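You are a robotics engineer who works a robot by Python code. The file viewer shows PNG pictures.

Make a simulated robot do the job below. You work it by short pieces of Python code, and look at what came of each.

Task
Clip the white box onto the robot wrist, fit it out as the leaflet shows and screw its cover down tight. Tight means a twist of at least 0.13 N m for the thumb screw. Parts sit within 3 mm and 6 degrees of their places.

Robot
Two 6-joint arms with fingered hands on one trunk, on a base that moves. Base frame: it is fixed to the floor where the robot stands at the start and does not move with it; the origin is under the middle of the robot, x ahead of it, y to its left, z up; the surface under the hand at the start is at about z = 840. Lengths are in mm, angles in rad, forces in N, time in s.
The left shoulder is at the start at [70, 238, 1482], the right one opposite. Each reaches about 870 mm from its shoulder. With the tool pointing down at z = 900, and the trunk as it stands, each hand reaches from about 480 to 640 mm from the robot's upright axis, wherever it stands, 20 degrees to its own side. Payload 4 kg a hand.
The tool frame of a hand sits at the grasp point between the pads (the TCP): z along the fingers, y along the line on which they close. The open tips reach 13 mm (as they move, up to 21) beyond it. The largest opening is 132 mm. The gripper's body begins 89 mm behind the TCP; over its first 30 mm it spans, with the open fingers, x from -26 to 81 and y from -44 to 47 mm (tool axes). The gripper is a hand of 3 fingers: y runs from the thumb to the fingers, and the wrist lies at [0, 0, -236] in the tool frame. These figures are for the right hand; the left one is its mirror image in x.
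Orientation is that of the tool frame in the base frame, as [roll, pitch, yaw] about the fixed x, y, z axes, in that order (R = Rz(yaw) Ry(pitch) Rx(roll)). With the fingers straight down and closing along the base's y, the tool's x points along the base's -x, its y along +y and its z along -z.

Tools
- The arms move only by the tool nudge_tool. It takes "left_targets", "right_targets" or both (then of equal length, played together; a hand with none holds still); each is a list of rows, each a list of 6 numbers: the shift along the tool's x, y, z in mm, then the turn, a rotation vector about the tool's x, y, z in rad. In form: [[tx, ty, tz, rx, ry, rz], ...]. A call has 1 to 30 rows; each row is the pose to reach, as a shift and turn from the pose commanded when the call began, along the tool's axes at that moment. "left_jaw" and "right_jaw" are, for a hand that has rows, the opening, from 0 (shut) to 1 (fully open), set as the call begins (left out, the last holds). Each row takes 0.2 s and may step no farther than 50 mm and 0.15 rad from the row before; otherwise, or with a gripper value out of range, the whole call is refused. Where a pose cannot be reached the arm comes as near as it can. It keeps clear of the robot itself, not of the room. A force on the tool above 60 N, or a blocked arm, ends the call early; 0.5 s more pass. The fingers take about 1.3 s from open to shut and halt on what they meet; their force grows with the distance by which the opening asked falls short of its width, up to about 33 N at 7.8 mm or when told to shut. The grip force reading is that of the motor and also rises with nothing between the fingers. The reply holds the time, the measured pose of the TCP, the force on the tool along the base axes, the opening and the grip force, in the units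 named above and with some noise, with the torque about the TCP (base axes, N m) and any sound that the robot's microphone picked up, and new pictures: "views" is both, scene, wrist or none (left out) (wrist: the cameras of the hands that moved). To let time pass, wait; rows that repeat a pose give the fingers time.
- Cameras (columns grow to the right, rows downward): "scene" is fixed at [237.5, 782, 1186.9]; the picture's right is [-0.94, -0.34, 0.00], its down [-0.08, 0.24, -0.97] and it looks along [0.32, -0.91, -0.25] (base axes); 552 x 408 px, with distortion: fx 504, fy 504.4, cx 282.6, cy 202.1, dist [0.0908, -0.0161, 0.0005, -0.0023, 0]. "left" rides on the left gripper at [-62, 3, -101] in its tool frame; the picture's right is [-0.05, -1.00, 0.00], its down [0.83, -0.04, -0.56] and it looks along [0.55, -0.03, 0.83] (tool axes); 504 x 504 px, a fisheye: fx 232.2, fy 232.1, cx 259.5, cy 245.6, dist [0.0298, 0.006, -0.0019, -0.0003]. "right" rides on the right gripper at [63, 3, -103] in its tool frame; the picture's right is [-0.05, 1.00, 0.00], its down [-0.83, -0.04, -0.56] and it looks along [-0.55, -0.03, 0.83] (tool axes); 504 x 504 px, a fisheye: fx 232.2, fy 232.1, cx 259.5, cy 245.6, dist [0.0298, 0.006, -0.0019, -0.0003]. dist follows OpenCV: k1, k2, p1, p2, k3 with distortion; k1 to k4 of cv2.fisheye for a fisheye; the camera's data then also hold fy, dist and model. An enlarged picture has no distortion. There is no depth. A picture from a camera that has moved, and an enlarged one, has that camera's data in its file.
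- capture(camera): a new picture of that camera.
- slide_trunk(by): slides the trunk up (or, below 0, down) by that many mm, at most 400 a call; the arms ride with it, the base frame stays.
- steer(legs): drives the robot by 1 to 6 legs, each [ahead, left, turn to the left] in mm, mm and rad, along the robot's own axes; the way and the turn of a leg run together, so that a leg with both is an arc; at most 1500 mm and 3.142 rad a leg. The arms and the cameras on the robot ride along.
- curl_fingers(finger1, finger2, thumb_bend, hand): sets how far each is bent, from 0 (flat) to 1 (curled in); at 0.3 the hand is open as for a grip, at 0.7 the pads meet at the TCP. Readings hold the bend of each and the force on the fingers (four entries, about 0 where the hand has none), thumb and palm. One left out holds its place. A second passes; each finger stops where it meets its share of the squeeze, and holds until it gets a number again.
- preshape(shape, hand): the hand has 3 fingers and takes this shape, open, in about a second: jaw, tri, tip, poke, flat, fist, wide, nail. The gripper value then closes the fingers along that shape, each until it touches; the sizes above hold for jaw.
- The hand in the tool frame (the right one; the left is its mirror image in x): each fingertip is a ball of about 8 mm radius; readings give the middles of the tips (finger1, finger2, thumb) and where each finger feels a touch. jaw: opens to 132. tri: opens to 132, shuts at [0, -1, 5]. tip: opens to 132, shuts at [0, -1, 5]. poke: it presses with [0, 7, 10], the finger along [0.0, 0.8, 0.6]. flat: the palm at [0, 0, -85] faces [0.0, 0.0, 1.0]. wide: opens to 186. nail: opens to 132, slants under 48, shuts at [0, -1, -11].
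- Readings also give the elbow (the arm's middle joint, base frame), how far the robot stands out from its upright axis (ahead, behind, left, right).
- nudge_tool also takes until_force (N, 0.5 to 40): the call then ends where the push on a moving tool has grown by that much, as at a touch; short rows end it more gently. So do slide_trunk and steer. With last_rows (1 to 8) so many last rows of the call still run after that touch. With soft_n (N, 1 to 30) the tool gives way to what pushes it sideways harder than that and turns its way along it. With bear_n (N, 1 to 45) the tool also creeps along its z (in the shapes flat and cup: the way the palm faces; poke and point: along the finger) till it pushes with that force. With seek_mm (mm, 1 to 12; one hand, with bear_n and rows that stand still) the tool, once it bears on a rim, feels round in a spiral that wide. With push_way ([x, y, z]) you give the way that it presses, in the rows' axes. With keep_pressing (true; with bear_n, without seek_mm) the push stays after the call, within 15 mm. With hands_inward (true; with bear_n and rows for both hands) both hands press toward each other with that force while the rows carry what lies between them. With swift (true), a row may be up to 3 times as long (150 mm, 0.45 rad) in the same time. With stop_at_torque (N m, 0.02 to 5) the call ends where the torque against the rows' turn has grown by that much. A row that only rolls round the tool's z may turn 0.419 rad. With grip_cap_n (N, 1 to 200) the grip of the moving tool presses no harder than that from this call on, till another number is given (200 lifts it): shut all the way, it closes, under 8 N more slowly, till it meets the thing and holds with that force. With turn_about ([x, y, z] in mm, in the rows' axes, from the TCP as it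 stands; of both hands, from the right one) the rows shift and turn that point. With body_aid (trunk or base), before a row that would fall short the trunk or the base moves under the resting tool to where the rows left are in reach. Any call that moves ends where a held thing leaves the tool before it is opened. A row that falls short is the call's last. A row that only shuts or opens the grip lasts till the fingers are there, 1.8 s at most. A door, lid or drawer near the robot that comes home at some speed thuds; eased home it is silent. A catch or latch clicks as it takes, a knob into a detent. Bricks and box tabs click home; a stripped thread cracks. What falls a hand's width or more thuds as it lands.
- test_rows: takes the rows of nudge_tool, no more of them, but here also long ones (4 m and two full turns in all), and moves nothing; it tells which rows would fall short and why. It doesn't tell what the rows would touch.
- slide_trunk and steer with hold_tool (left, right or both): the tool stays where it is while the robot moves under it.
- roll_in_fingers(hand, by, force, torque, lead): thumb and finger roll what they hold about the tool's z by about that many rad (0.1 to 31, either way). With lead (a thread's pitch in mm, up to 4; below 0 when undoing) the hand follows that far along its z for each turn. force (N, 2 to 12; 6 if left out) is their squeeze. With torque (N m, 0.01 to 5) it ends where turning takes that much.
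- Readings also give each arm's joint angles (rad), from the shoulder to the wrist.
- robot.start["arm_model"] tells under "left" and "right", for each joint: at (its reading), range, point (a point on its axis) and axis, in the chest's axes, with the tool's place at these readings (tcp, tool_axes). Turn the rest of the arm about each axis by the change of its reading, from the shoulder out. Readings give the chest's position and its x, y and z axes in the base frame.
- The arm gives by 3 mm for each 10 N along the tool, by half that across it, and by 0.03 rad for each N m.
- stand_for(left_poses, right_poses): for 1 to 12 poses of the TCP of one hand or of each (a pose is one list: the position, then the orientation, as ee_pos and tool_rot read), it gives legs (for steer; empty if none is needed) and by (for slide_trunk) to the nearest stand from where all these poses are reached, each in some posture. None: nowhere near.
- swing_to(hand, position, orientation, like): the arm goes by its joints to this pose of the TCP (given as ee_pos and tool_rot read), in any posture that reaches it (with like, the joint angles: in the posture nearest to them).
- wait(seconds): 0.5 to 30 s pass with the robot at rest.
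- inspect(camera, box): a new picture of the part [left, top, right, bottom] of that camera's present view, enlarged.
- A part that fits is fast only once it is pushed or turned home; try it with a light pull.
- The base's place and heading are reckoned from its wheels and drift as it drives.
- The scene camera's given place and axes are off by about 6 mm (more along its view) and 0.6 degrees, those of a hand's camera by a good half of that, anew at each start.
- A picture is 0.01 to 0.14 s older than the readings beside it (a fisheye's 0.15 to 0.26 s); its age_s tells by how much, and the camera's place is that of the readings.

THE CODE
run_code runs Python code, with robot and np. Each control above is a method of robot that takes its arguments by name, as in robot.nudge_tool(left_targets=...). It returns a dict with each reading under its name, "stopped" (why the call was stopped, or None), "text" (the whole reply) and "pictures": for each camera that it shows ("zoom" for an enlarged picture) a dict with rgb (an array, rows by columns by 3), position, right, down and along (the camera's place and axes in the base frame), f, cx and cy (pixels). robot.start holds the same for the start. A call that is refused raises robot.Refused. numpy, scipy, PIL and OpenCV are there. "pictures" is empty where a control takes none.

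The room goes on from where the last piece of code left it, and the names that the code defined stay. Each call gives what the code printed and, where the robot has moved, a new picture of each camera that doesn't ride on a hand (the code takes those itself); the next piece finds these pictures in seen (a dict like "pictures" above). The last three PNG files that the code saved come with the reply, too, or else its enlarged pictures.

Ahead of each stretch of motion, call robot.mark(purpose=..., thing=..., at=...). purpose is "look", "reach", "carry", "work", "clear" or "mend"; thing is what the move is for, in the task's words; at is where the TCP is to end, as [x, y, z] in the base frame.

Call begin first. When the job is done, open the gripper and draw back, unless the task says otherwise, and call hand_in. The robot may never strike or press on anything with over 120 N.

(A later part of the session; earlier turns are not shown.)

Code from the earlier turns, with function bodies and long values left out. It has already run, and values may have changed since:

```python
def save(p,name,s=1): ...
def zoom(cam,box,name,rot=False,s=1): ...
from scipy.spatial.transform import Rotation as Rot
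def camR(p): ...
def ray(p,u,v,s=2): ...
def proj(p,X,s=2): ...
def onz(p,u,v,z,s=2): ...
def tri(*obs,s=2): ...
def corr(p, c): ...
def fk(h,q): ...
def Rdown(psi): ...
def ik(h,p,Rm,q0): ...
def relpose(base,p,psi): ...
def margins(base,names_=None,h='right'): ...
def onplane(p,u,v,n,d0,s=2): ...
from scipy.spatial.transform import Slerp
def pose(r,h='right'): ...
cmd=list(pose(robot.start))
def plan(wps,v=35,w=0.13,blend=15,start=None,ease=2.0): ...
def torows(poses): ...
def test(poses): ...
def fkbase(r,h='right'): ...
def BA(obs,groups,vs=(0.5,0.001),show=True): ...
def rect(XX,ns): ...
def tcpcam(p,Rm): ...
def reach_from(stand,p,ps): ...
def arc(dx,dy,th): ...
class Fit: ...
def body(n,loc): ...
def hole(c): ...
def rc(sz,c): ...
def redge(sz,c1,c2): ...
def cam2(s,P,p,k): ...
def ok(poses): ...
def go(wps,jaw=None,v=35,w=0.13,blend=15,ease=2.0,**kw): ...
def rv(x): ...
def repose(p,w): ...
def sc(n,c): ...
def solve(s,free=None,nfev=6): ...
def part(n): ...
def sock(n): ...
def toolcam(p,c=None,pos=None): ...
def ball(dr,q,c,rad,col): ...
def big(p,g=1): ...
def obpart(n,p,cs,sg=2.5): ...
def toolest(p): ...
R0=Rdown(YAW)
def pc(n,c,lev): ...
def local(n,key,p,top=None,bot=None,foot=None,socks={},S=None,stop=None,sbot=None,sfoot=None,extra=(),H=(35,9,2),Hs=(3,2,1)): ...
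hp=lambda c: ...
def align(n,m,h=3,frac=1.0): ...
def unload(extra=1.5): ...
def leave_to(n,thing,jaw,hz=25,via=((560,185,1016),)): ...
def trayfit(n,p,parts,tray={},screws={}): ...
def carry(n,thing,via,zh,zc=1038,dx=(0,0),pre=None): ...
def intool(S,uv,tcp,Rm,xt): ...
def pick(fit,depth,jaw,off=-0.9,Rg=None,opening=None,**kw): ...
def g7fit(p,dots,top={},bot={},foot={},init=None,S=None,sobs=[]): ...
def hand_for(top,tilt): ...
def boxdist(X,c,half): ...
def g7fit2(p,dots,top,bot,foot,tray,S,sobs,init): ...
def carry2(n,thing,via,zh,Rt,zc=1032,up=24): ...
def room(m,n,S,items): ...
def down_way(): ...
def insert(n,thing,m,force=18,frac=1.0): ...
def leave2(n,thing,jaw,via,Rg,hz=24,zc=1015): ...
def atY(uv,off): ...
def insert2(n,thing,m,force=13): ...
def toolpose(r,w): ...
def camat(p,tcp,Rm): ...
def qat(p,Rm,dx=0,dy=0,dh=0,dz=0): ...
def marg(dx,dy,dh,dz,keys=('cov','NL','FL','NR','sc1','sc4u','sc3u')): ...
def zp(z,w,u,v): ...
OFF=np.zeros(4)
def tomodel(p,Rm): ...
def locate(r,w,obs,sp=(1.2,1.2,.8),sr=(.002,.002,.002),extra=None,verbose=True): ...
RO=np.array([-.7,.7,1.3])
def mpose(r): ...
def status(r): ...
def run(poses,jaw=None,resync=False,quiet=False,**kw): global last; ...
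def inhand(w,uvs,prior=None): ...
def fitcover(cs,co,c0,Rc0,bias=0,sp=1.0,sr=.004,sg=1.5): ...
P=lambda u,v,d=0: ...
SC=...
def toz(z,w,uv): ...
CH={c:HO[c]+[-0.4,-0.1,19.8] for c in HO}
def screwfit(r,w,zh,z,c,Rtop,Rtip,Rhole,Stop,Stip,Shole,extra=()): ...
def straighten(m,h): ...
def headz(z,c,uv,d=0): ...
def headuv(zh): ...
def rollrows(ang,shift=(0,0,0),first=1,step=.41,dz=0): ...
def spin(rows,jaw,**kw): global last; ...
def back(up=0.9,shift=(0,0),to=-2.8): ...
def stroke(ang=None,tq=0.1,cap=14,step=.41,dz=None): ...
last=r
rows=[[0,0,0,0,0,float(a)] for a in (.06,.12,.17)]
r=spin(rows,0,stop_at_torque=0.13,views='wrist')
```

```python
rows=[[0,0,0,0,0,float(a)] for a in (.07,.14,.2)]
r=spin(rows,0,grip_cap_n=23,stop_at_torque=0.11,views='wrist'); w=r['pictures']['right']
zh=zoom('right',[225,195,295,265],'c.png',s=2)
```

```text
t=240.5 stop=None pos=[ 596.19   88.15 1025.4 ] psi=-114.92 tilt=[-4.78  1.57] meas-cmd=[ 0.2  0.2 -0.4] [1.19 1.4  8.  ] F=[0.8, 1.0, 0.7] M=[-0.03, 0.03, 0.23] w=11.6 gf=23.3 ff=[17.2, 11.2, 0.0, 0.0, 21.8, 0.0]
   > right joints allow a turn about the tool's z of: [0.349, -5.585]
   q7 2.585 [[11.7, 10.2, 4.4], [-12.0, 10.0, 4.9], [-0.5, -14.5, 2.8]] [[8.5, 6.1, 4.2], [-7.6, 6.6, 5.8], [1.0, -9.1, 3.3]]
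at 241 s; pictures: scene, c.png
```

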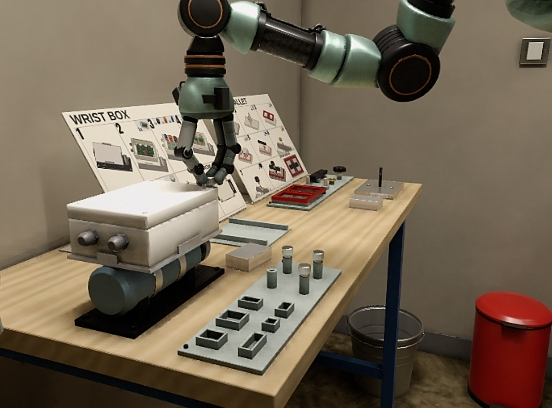

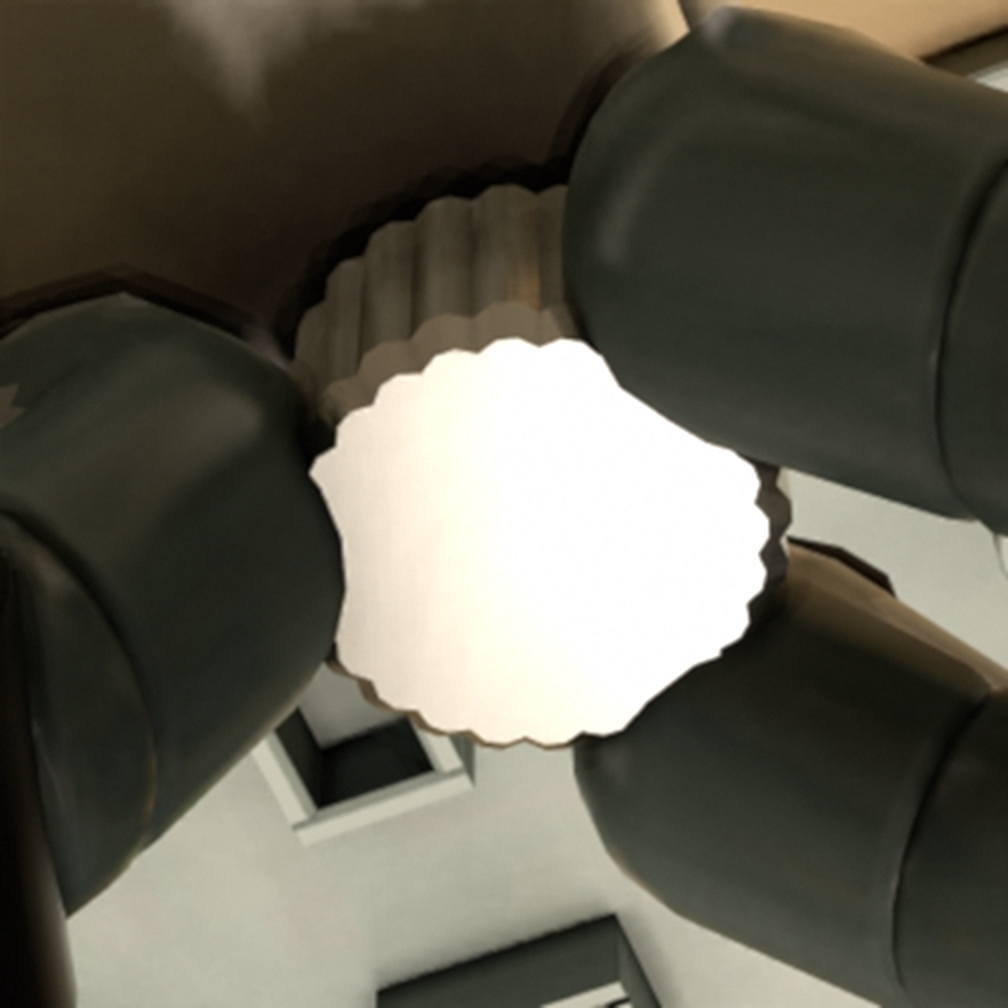

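```python
ch0=np.array(last['chest position']); b0=np.array(last['robot x, y, heading']); q0=np.array(last['right_joint angles']); q0[6]=0.5
def yawof(Rm): return np.arctan2(Rm[1,1],Rm[0,1])
def q7R0(p): return qat(np.array(p,float)-RO-OFF[:3],R0)[0][6]
def Rq(p,q7): return R0@rv([0,0,q7-q7R0(p)])
def wrap(a): return (a+np.pi)%(2*np.pi)-np.pi
def travel(wps,q7end,jaw,pre=(),v=22,blend=12,start_roll=0,**kw):
    p0=cmd[0].copy(); Rc=cmd[1]
    pp=[(np.array(p,float),Rc) for p in pre]
    pp+=plan([(np.array(p,float),Rc) for p in wps],v=v,blend=blend,start=pp[-1] if pp else None,ease=2.0)
    dq=q7end-last['right_joint angles'][6]
    ang=wrap(-(yawof(Rq(wps[-1],q7end))-yawof(Rc))-dq)+dq
    n=len(pp)-start_roll; t=np.arange(n)+.5; wg=np.minimum(1,np.minimum(t,n-t)/1.0); a=np.r_[np.zeros(start_roll),np.cumsum(wg)/wg.sum()*ang]
    assert np.abs(np.diff(a)).max()<.415,(np.abs(np.diff(a)).max(),len(pp))
    rows=[[*map(float,Rc.T@(p-p0)),0.,0.,float(x)] for (p,_),x in zip(pp,a)]
    t=robot.test_rows(right_targets=rows)['text'].split('\n')[0]
    if not t.startswith('every'): raise RuntimeError(t)
    print(len(rows),'rows, roll',round(ang,2)); return spin(rows,jaw,**kw)
print([(k,round(q7R0(p),2)) for k,p in list(SC.items())+[(c,CH[c]+[0,0,22]) for c in CH]])
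def tiltR(tx,ty,psi):
    return rv([ty*1e-3,-tx*1e-3,0])@Rdown(psi)
cmd[1]=tiltR(-4.8,0.4,np.radians(-114.9)); cmd[0]=np.array([596.6,86.5,1025.6]); print(cmd[1][:,2])
Rg=Rq(SC['sc3'],-2.75); g=SC['sc3']-4.3*Rg[:,1]; print(np.degrees(yawof(Rg)),g)
robot.mark(purpose='reach',thing='thumb screw',at=(g+[0,0,1.5]).round(0).tolist())
p0=cmd[0].copy()
r=travel([p0+[0,0,32],[500,82,1030],g+[0,0,75],g+[0,0,22]],-2.75,33/132,pre=[p0],v=20,start_roll=1,views='wrist'); w=r['pictures']['right']; save(w,'b.png',2)
zh=zoom('right',[205,165,315,275],'c.png',s=2)
z=zoom('scene',[170,155,240,207],'a.png',s=2)
```

```text
[('sc1', np.float64(0.6)), ('sc2', np.float64(0.64)), ('sc3', np.float64(0.62)), ('sc4', np.float64(0.7)), ('NL', np.float64(0.56)), ('FL', np.float64(0.51)), ('FR', np.float64(0.44)), ('NR', np.float64(0.64))]
[-0.  0. -1.]
-170.56407402842214 [445.54  81.3  892.7 ]
17 rows, roll -5.33
Traceback (most recent call last):
  File "code143", line 25, in <module>
    r=travel([p0+[0,0,32],[500,82,1030],g+[0,0,75],g+[0,0,22]],-2.75,33/132,pre=[p0],v=20,start_roll=1,views='wrist'); w=r['pictures']['right']; save(w,'b.png',2)
  File "code143", line 17, in travel
    print(len(rows),'rows, roll',round(ang,2)); return spin(rows,jaw,**kw)
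                                                       ~~~~^^^^^^^^^^^^^^^
  File "code134", line 11, in spin
    r=robot.nudge_tool(right_targets=rows,right_jaw=float(jaw),**kw); last=r; LOG.append(r)
Refused: row 2 steps farther than a row can; nothing moved
at 241 s; pictures: scene
```

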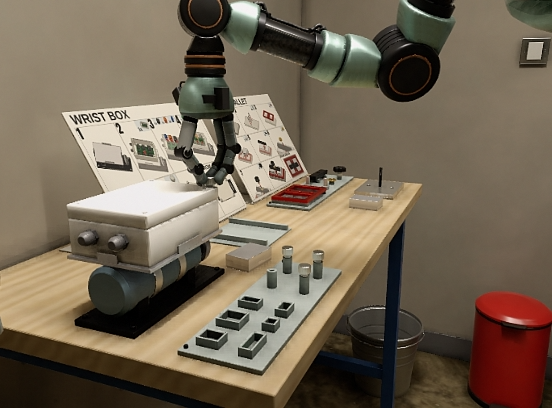

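```python
p0=cmd[0].copy()
r=travel([p0+[0,0,36],[500,82,1034],g+[0,0,75],g+[0,0,22]],-2.75,33/132,pre=[p0],v=19,start_roll=1,views='wrist',swift=True); w=r['pictures']['right']; save(w,'b.png',2)
zh=zoom('right',[205,165,315,275],'c.png',s=2)
z=zoom('scene',[170,155,240,207],'a.png',s=2)
```

```text
18 rows, roll -5.33
t=245.3 stop=None pos=[445.78  84.1  914.1 ] psi=-169.93 tilt=[-2.84 -4.57] meas-cmd=[ 0.24  2.8  -0.6 ] [-5.   -1.98 -8.96] F=[-0.3, -0.6, -0.4] M=[-0.02, 0.03, 0.0] w=33.5 gf=0.0 ff=[0.0, 0.0, 0.0, 0.0, 0.0, 0.0]
   > right joints allow a turn about the tool's z of: [5.76, -0.175]
   q7 -2.751 [[12.3, 23.9, 4.9], [-12.0, 25.0, 4.5], [0.3, -25.5, 4.0]] None
at 245 s; pictures: scene, b.png, c.png, a.png
```

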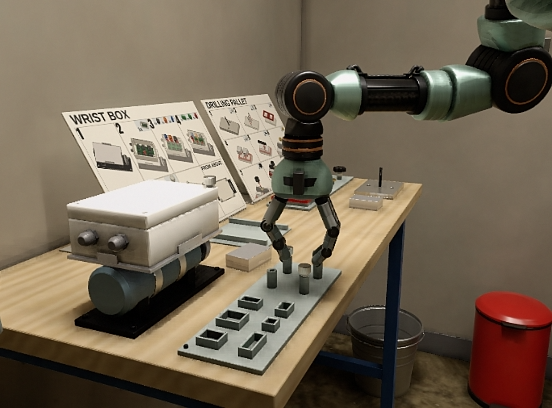

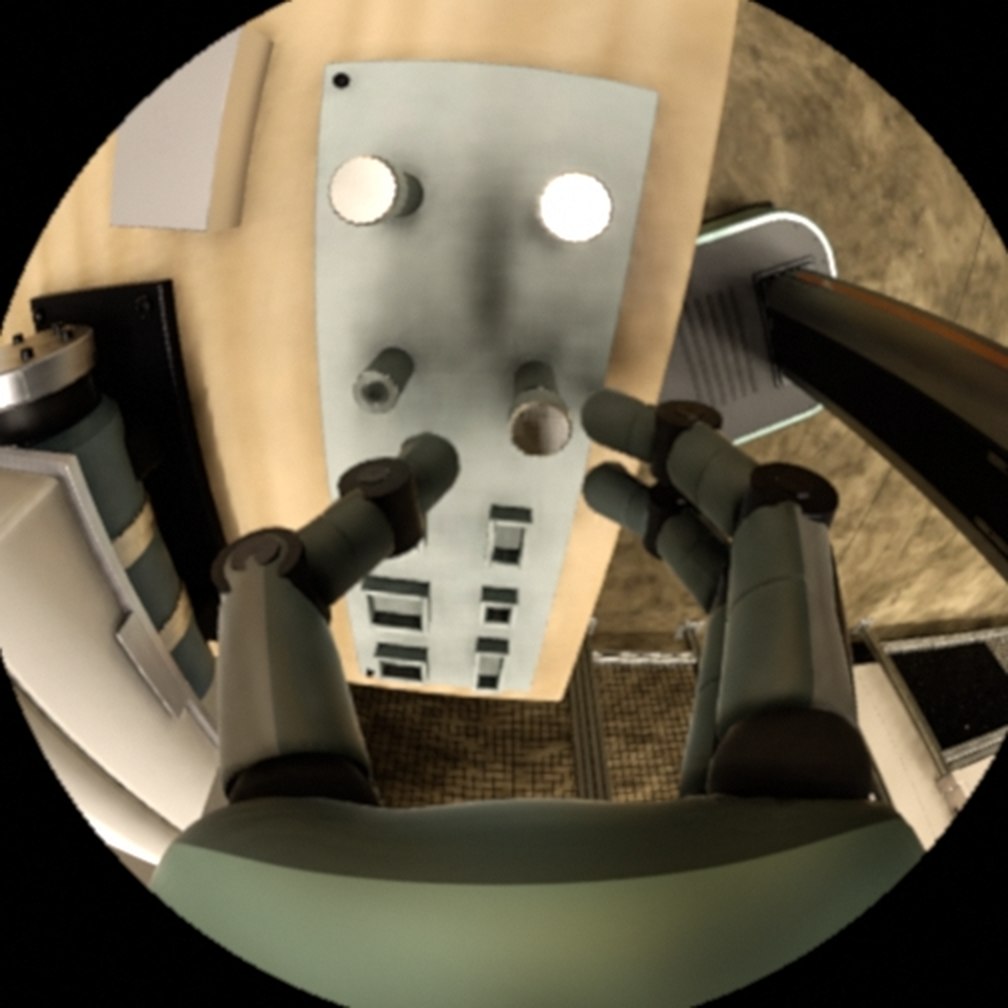

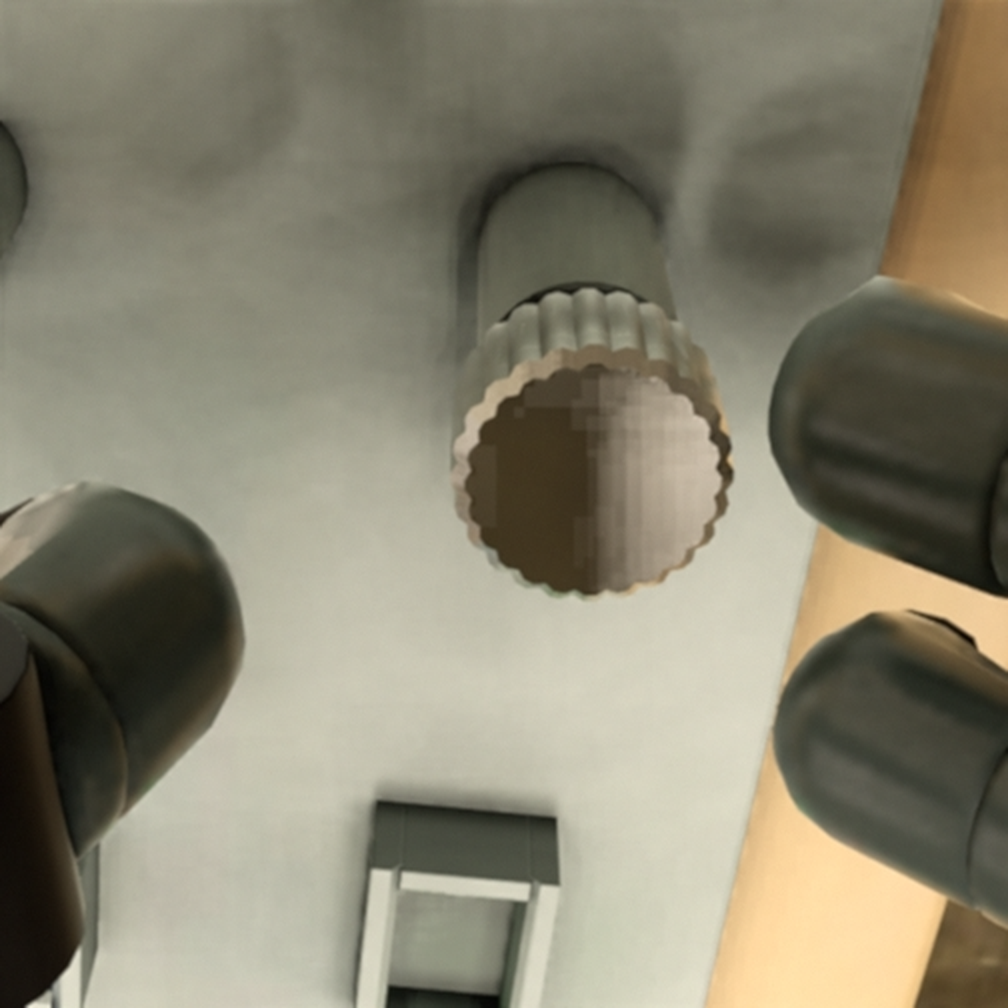

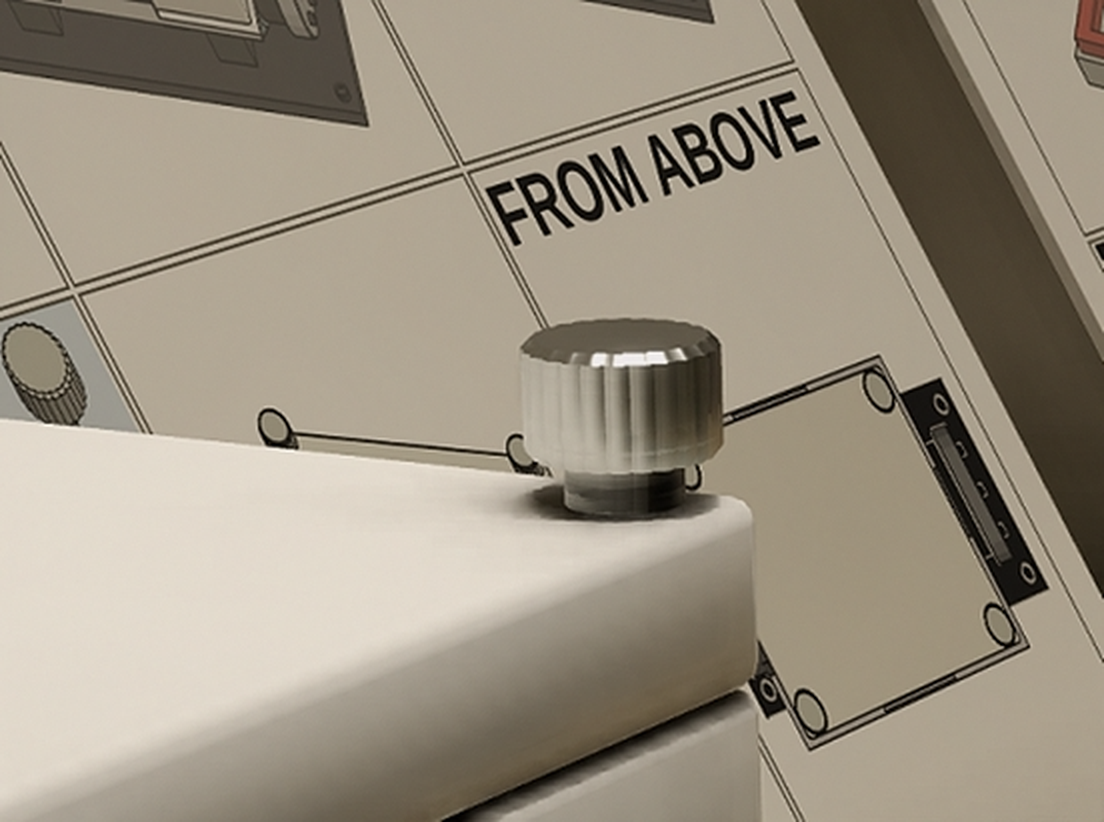

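```python
tp,Rm,cq=locate(r,w,[(SC['sc3'],zp(zh,w,593,481),.5),(SC['sc2'],np.array([363,189.]),1.2),(SC['sc4'],np.array([575,207.]),1.2)],sp=(2,2,1))
print(tp,Rm.T@(SC['sc3']-tp),Rm[:,2]*1000)
def descend(k,tp,Rm,it=(-0.8,4.4,1.2)):
    Rg=Rdown(yawof(Rm)); cmd[0]=tp.copy(); cmd[1]=Rm.copy(); g=SC[k]-Rg@np.array(it)
    S_=Slerp([0,1],Rot.from_matrix([Rm,Rg]))
    return run([(tp+(g-tp)*f,S_(f).as_matrix()) for f in (.35,.75,1)],views='wrist'),g
r,g=descend('sc3',tp,Rm); w=r['pictures']['right']
zh=zoom('right',[205,165,315,275],'c.png',s=2)
print(toz(zh,w,proj(camat(w,np.zeros(3),np.eye(3)),np.array([-.8,4.4,1.2]))[0]))
z=zoom('scene',[270,235,340,287],'a.png',s=2)
```

```text
res [-7.3  1.7  6.6 -6.4  7.6  2.5] dx [ 0.75 -2.77  1.21] [  0.45   1.1  -16.75]
[446.23  80.83 914.94] [-0.62  4.77 22.27] [  -5.28   -3.74 -999.98]
t=246.2 stop=None pos=[444.78  83.11 891.6 ] psi=-169.98 tilt=[ 1.92 -1.69] meas-cmd=[-0.99  2.59 -2.3 ] [-1.71 -1.9  14.75] F=[-0.5, 0.0, 0.0] M=[0.01, 0.01, -0.02] w=33.5 gf=0.0 ff=[0.1, 0.0, 0.0, 0.0, 0.0, 0.0]
   > right joints allow a turn about the tool's z of: [5.76, -0.175]
[582.86 645.2 ]
at 246 s; pictures: scene, c.png, a.png
```

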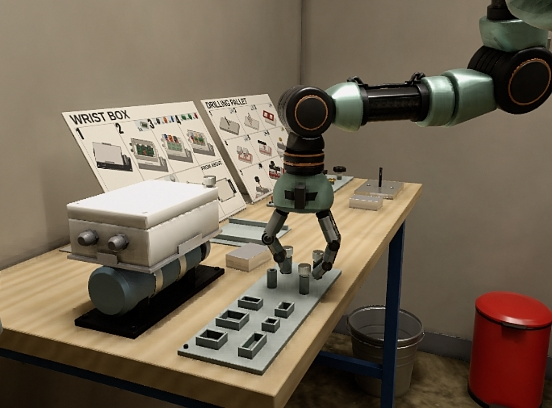

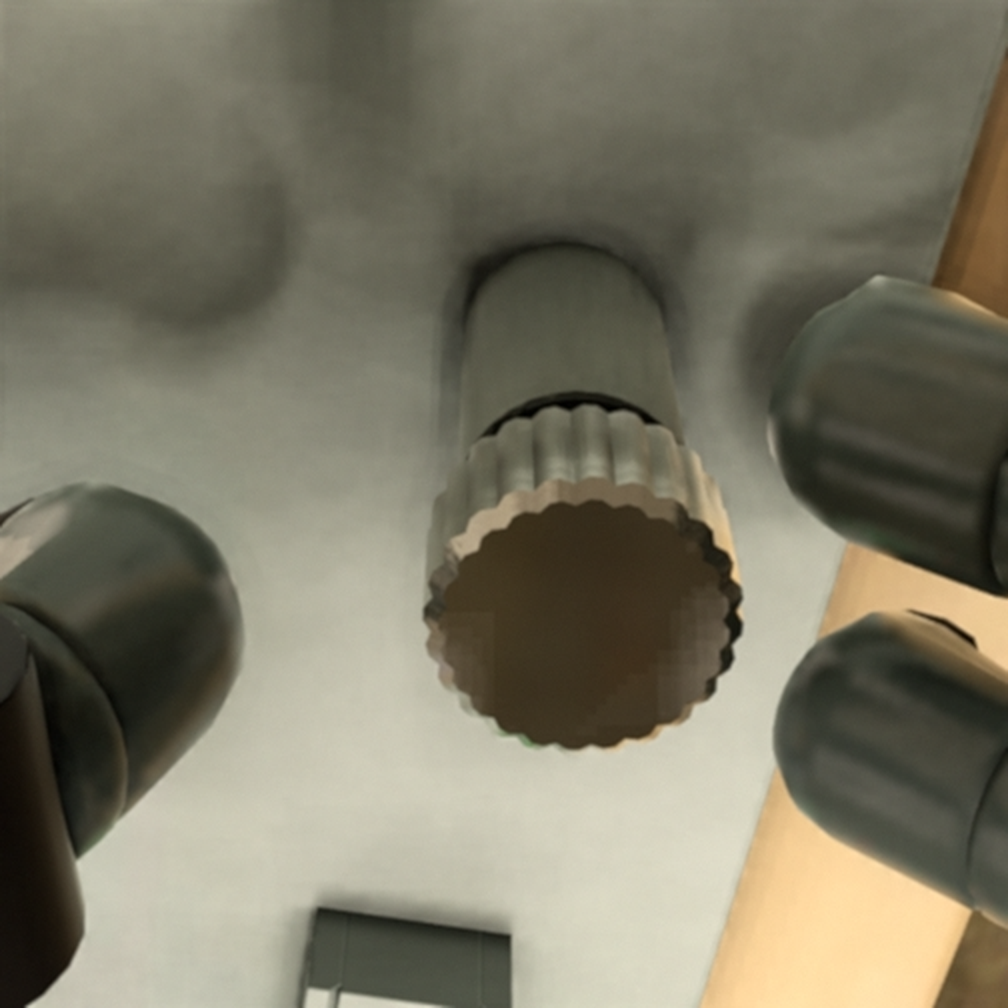

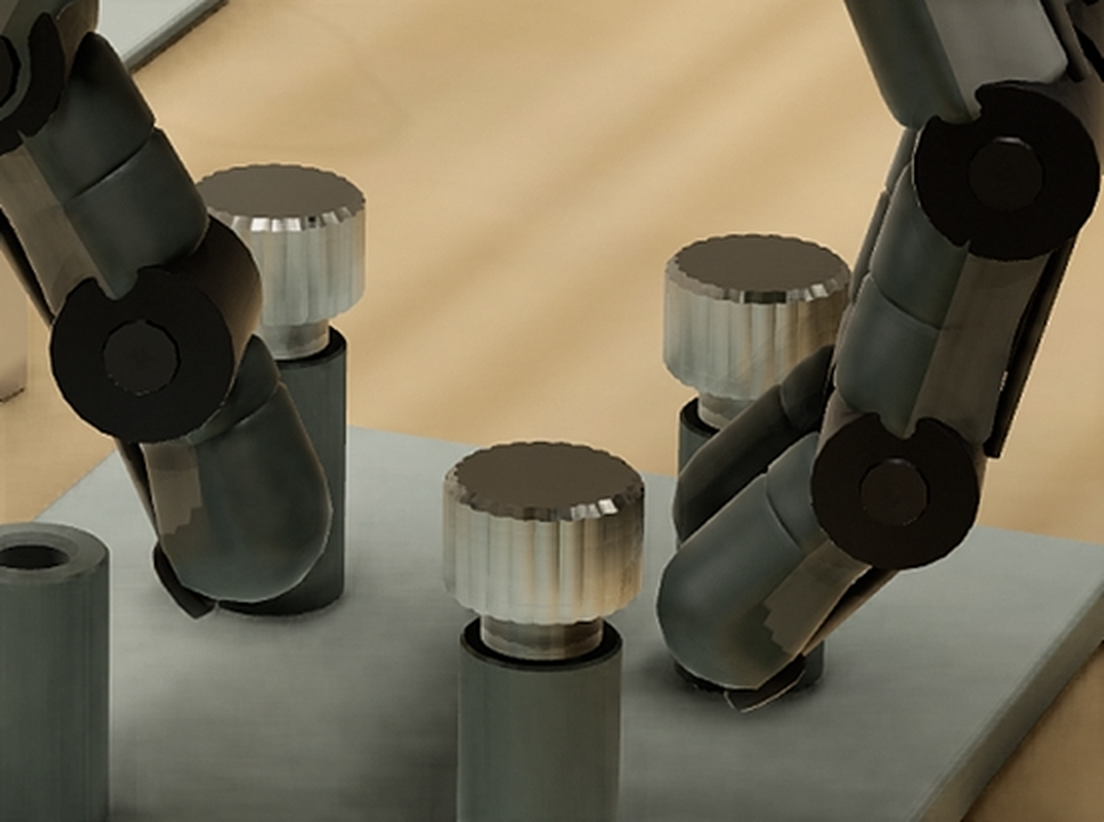

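```python
w=robot.capture(camera='right')['pictures']['right']
tp,Rm,cq=locate(r,w,[(SC['sc3'],zp(zh,w,584,623),.5)],sp=(2,2,.7)); e=Rm.T@(SC['sc3']-tp); print(tp,e)
cmd[1]=Rdown(yawof(Rm)); cmd[0]=tp.copy()
sh=e-np.array([-.6,4.4,1.2]); sh[2]*=.6; print(sh)
r=spin([[*map(float,sh),0,0,0]]*2,0,grip_cap_n=15); w=robot.capture(camera='right')['pictures']['right']
zh=zoom('right',[205,165,315,275],'c.png',s=2)
z=zoom('scene',[270,235,340,287],'a.png',s=2)
```

```text
res [-0. -0.] dx [ 1.34 -0.17 -0.03] [ 0. -0.  0.]
[445.4   83.11 892.2 ] [ 1.76  4.47 -0.5 ]
[ 2.36  0.07 -1.02]
t=247.1 stop=None pos=[446.08  81.8  893.7 ] psi=-169.98 tilt=[ 3.89 -1.34] meas-cmd=[0.34 1.03 0.48] [-1.34 -3.89 -0.9 ] F=[-0.7, -0.6, 0.3] M=[0.01, 0.0, -0.01] w=17.8 gf=0.0 ff=[0.0, 0.6, 0.0, 0.1, 0.0, 0.0]
   > right joints allow a turn about the tool's z of: [5.76, -0.175]
   q7 -2.763 [[12.3, 16.8, 4.0], [-12.8, 15.7, 4.7], [0.6, -19.2, 3.3]] [None, [-7.8, 10.6, 6.1], None]
at 247 s; pictures: scene, c.png, a.png
```

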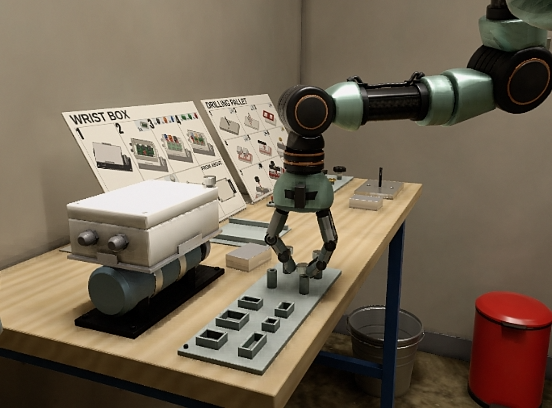

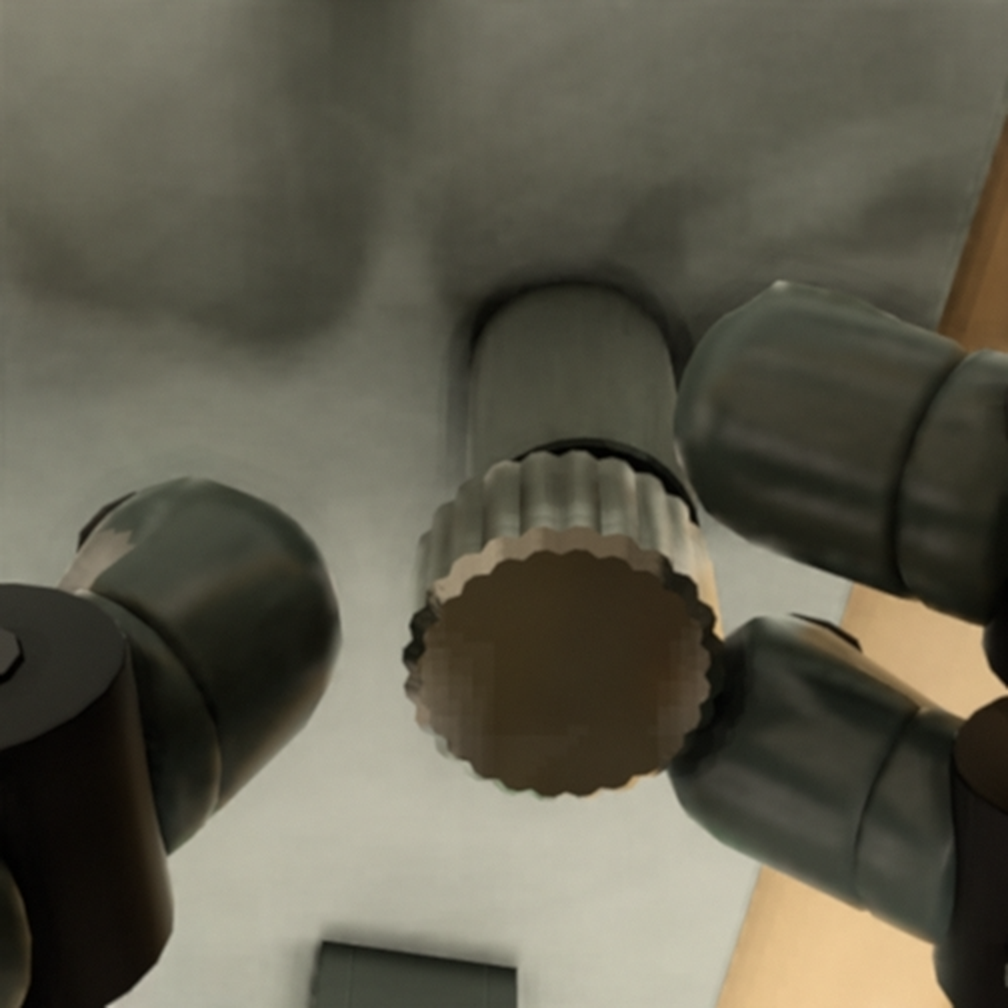

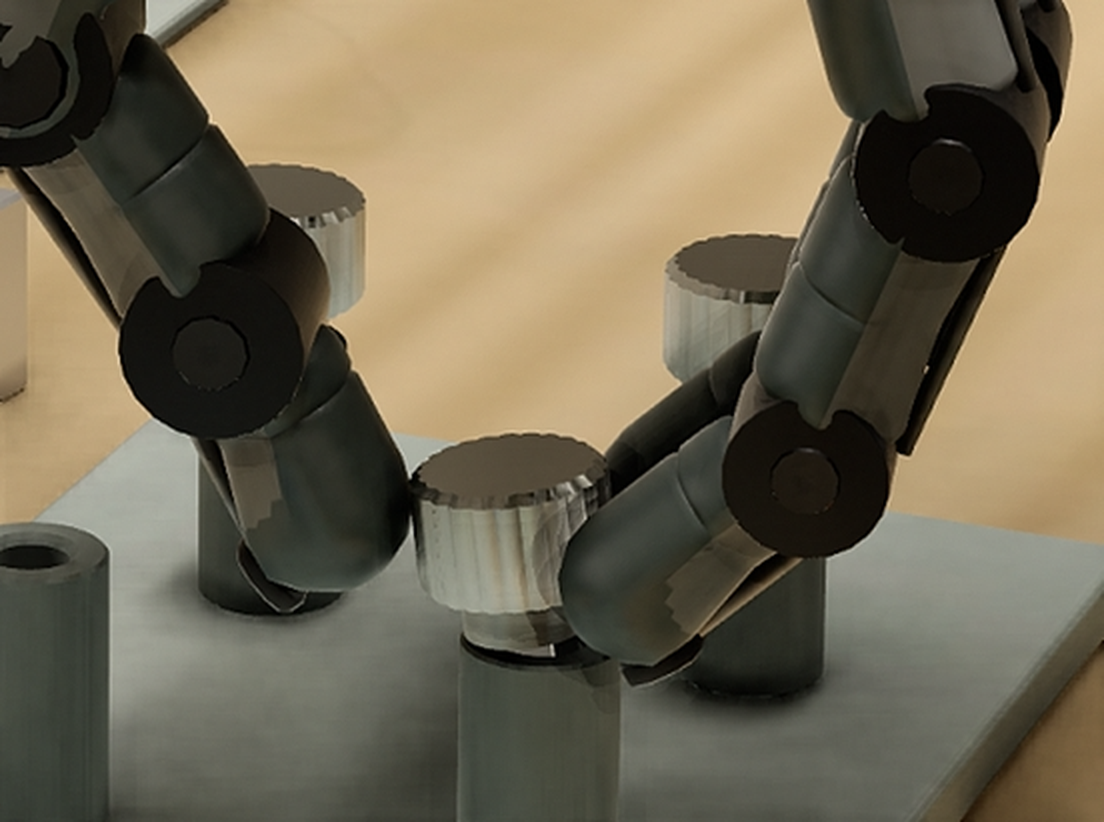

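```python
w=robot.capture(camera='right')['pictures']['right']
zh=zoom('right',[205,165,315,275],'c.png',s=2)
z=zoom('scene',[270,235,340,287],'a.png',s=2)
```

```text
at 247 s; pictures: c.png, a.png
```

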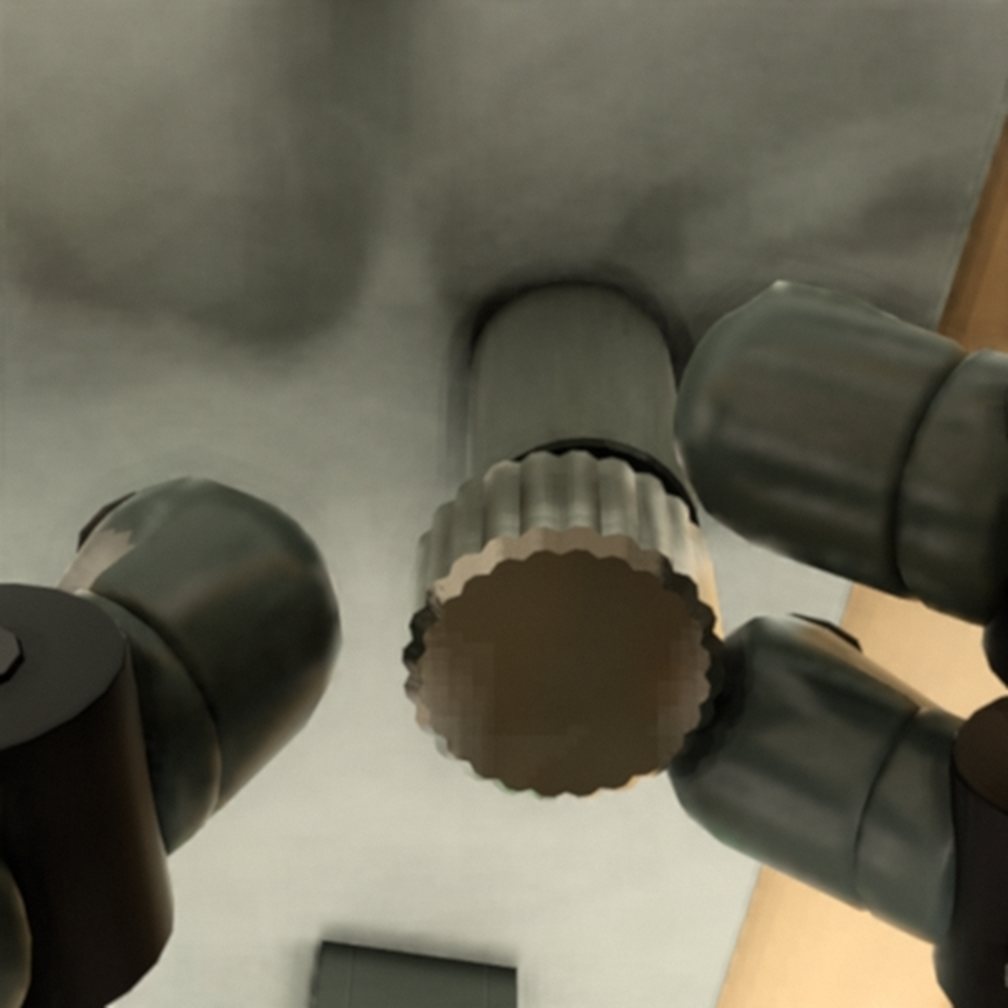

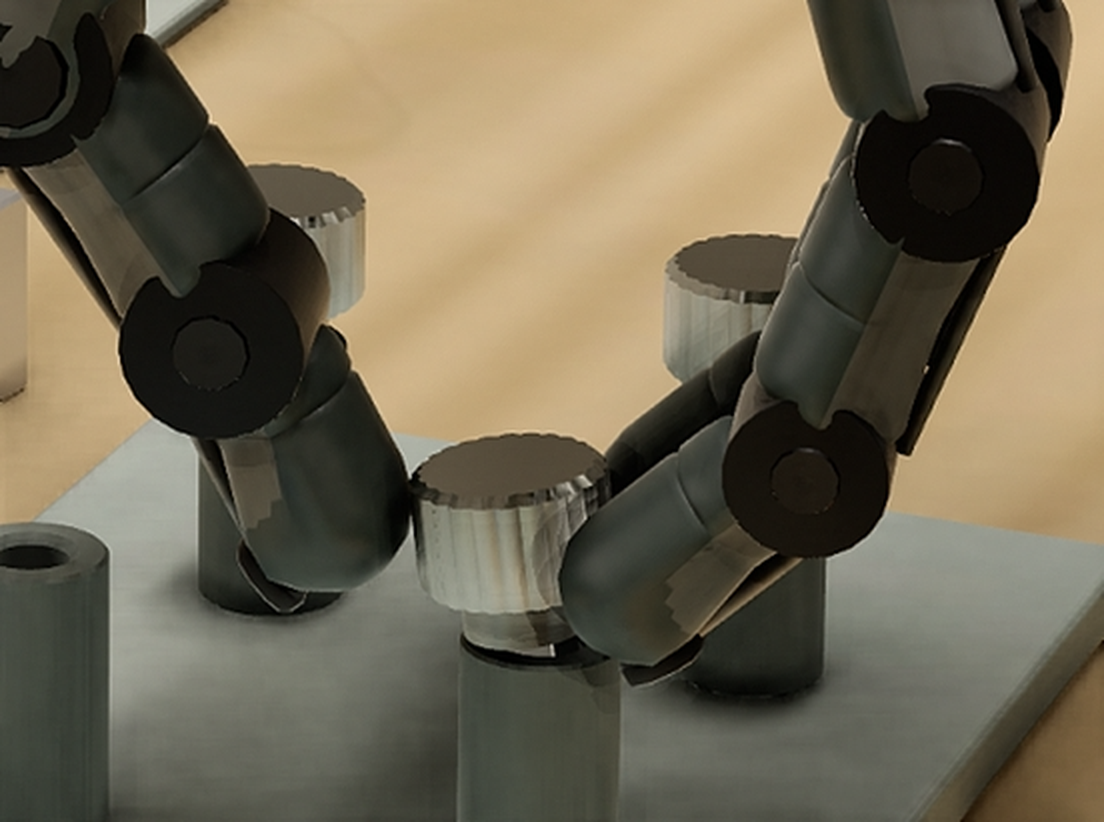

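```python
r=spin([[-1.2,0,0,0,0,0]]*4,0); w=robot.capture(camera='right')['pictures']['right']
zh=zoom('right',[205,165,315,275],'c.png',s=2)
z=zoom('scene',[270,235,340,287],'a.png',s=2)
```

```text
t=248.2 stop=None pos=[445.18  83.5  893.9 ] psi=-169.98 tilt=[ 3.89 -1.34] meas-cmd=[-0.35  1.55  0.68] [-1.34 -3.89 -0.9 ] F=[0.6, 0.9, 0.2] M=[0.0, -0.02, -0.01] w=12.1 gf=10.5 ff=[3.4, 5.5, 0.0, 0.1, 8.2, 0.0]
   > right joints allow a turn about the tool's z of: [5.76, -0.175]
   q7 -2.765 [[12.4, 10.6, 4.6], [-12.0, 15.1, 6.0], [0.8, -12.6, 3.0]] [[5.6, 6.3, 4.8], [-8.0, 10.4, 4.4], [-1.0, -6.5, 3.3]]
at 248 s; pictures: scene, c.png, a.png
```

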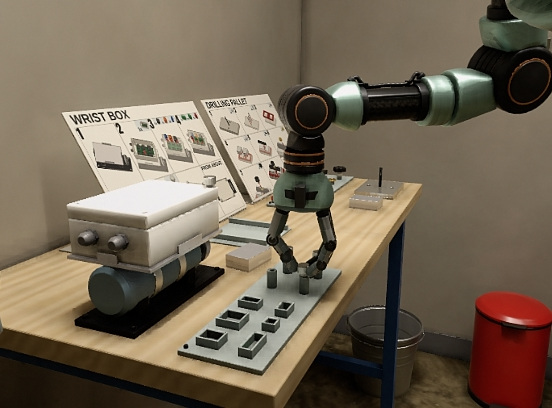

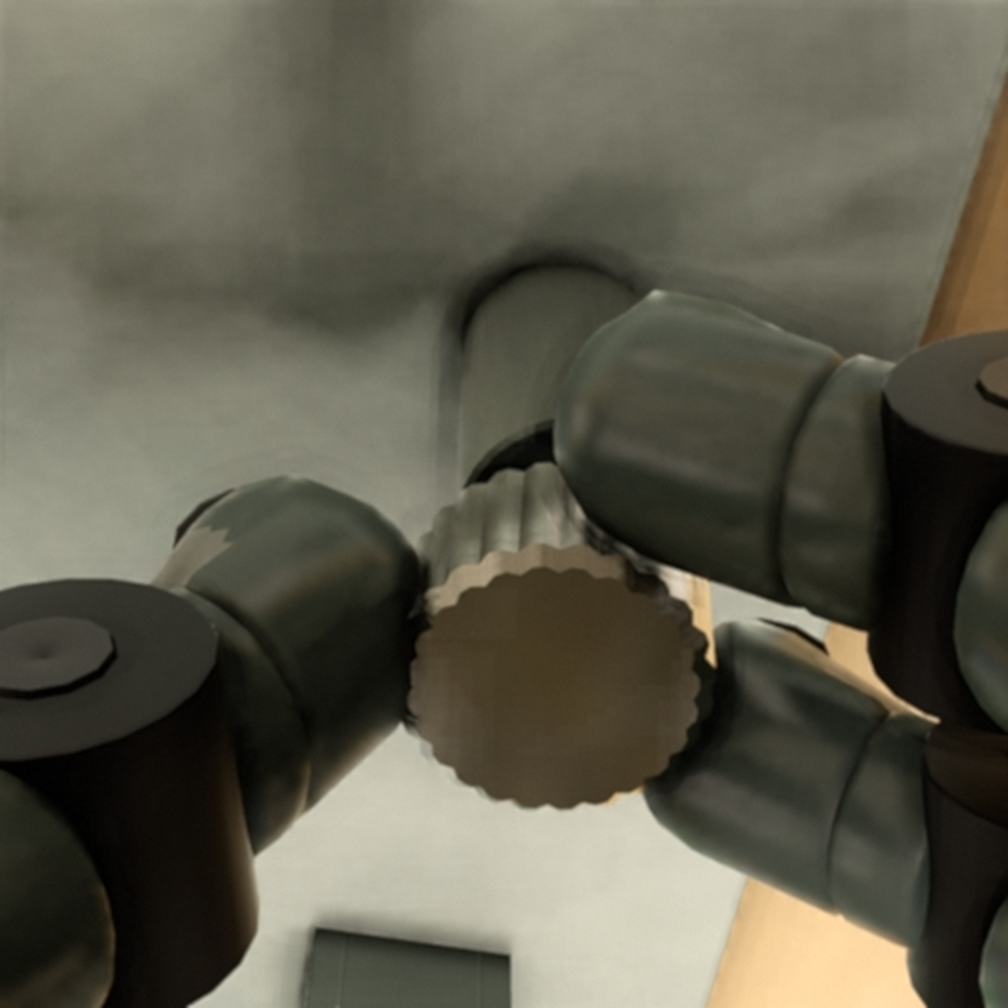

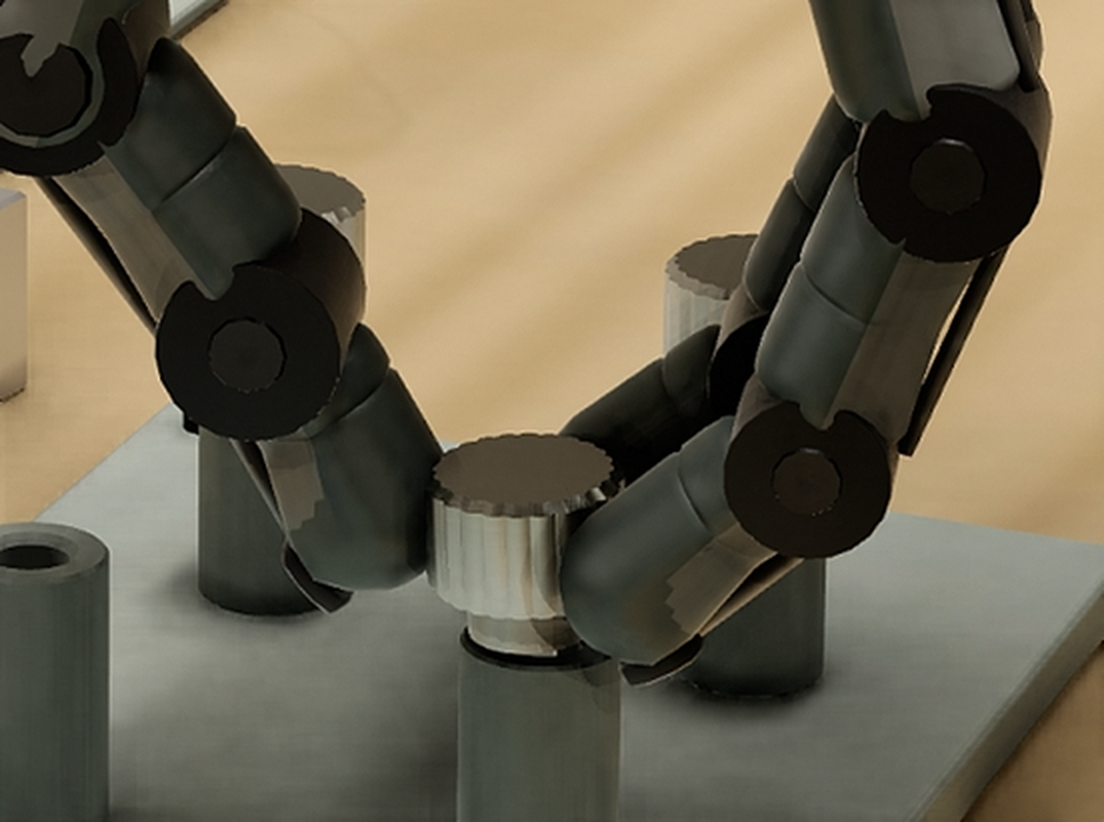

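```python
p0=cmd[0].copy(); Rc=cmd[1]
Rh=Rq(CH['FL']+[0,0,57],-2.85); t=CH['FL']-Rh@np.array([0,3,0])+[0,0,58]
robot.mark(purpose='carry',thing='thumb screw',at=[float(round(t[0])),float(round(t[1])),1028])
pp=[(p0+[0.2,0.3,4],Rc),(p0+[.5,.8,13],Rc),(p0+[1,1.4,28],Rc)]
pp+=plan([(p0+[2,3,80],Rc),(np.array([510,135,1062.]),Rh),(t+[-45,-25,9],Rh),(t,Rh)],v=34,blend=16,start=pp[-1],ease=1.8)
ok(pp); r=run(pp); print(r['right_fingertips'],r.get('right_touch'),r['right_joint angles'])
w=robot.capture(camera='right')['pictures']['right']; save(w,'b.png',2)
zh=zoom('right',[205,165,315,275],'c.png',s=2)
z=zoom('scene',[30,140,130,215],'a.png',s=2)
```

```text
Traceback (most recent call last):
  File "code149", line 6, in <module>
    ok(pp); r=run(pp); print(r['right_fingertips'],r.get('right_touch'),r['right_joint angles'])
    ~~^^^^
  File "code31", line 4, in ok
    if not t.startswith('every'): raise RuntimeError(t)
                                  ^^^^^^^^^^^^^^^^^^^^^
RuntimeError: right hand would fall short: row 9, 10, 11, 12, 13 (row 9: joint 5 at its end (1 is at the shoulder); short by 22.0 mm and 0.0 rad; another posture of the arm reaches the last pose; with body_aid the robot looks for a place from which the rows are in reach)
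at 248 s; pictures: scene
```

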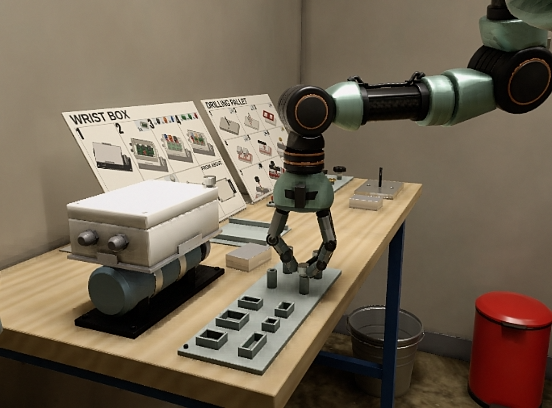

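```python
def zmax(x,y):
    lo,hi=900,1150
    for i in range(7):
        mid=(lo+hi)/2; q,e=qat([x,y,mid],R0)
        if e<.05 and q[5]>-1.985: lo=mid
        else: hi=mid
    return int(lo)
xs=[480,520,550,580,610,650,715]
print('    ',xs)
for y in [250,210,170,140,110,80,50]: print(y,[zmax(x,y) for x in xs])
```

```text
[480, 520, 550, 580, 610, 650, 715]
250 [1048, 1042, 1046, 1056, 1067, 1093, 1148]
210 [1030, 1030, 1036, 1046, 1058, 1079, 1134]
170 [1023, 1026, 1032, 1042, 1054, 1073, 1122]
140 [1023, 1028, 1034, 1044, 1056, 1073, 1118]
110 [1032, 1038, 1044, 1052, 1062, 1079, 1118]
80 [1060, 1066, 1067, 1071, 1077, 1089, 1120]
50 [1148, 1148, 1132, 1114, 1107, 1108, 1128]
at 248 s; pictures: none, as the robot has not moved
```

```python
def lean(Rm,a,h=0.35): return rv(-a*np.array([-np.sin(h),np.cos(h),0]))@Rm
pp=[(p0+[0.2,0.3,4],Rc),(p0+[.5,.8,13],Rc),(p0+[1,1.4,28],Rc)]
pp+=plan([(p0+[2,3,75],Rc),(np.array([525,135,1064.]),lean(Rh,.16)),(np.array([610,185,1068.]),lean(Rh,.08)),(t+[-35,-18,7],Rh),(t,Rh)],v=34,blend=16,start=pp[-1],ease=1.8)
ok(pp); r=run(pp); print(r['right_fingertips'],r.get('right_touch'),r['right_joint angles'])
w=robot.capture(camera='right')['pictures']['right']; save(w,'b.png',2)
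zh=zoom('right',[205,165,315,275],'c.png',s=2)
z=zoom('scene',[30,140,130,215],'a.png',s=2)
```

```text
t=252.1 stop=None pos=[ 718.34  238.33 1066.6 ] psi=-170.84 tilt=[4.53 0.73] meas-cmd=[-0.9  -1.1   3.43] [ 0.73 -4.53  0.2 ] F=[1.0, 0.1, -0.1] M=[0.01, 0.0, 0.04] w=11.5 gf=14.7 ff=[4.8, 8.4, 0.0, 0.0, 12.1, 0.0]
   > right joints allow a turn about the tool's z of: [5.76, 0.0]
[[12.5, 10.3, 4.1], [-12.0, 15.1, 6.0], [0.8, -12.6, 3.0]] [[6.5, 7.5, 4.5], [-7.9, 11.2, 4.2], [-1.5, -7.8, 2.3]] [0.735, 0.087, 0.0, 1.054, 0.066, -1.784, -2.852]
at 252 s; pictures: scene, b.png, c.png, a.png
```

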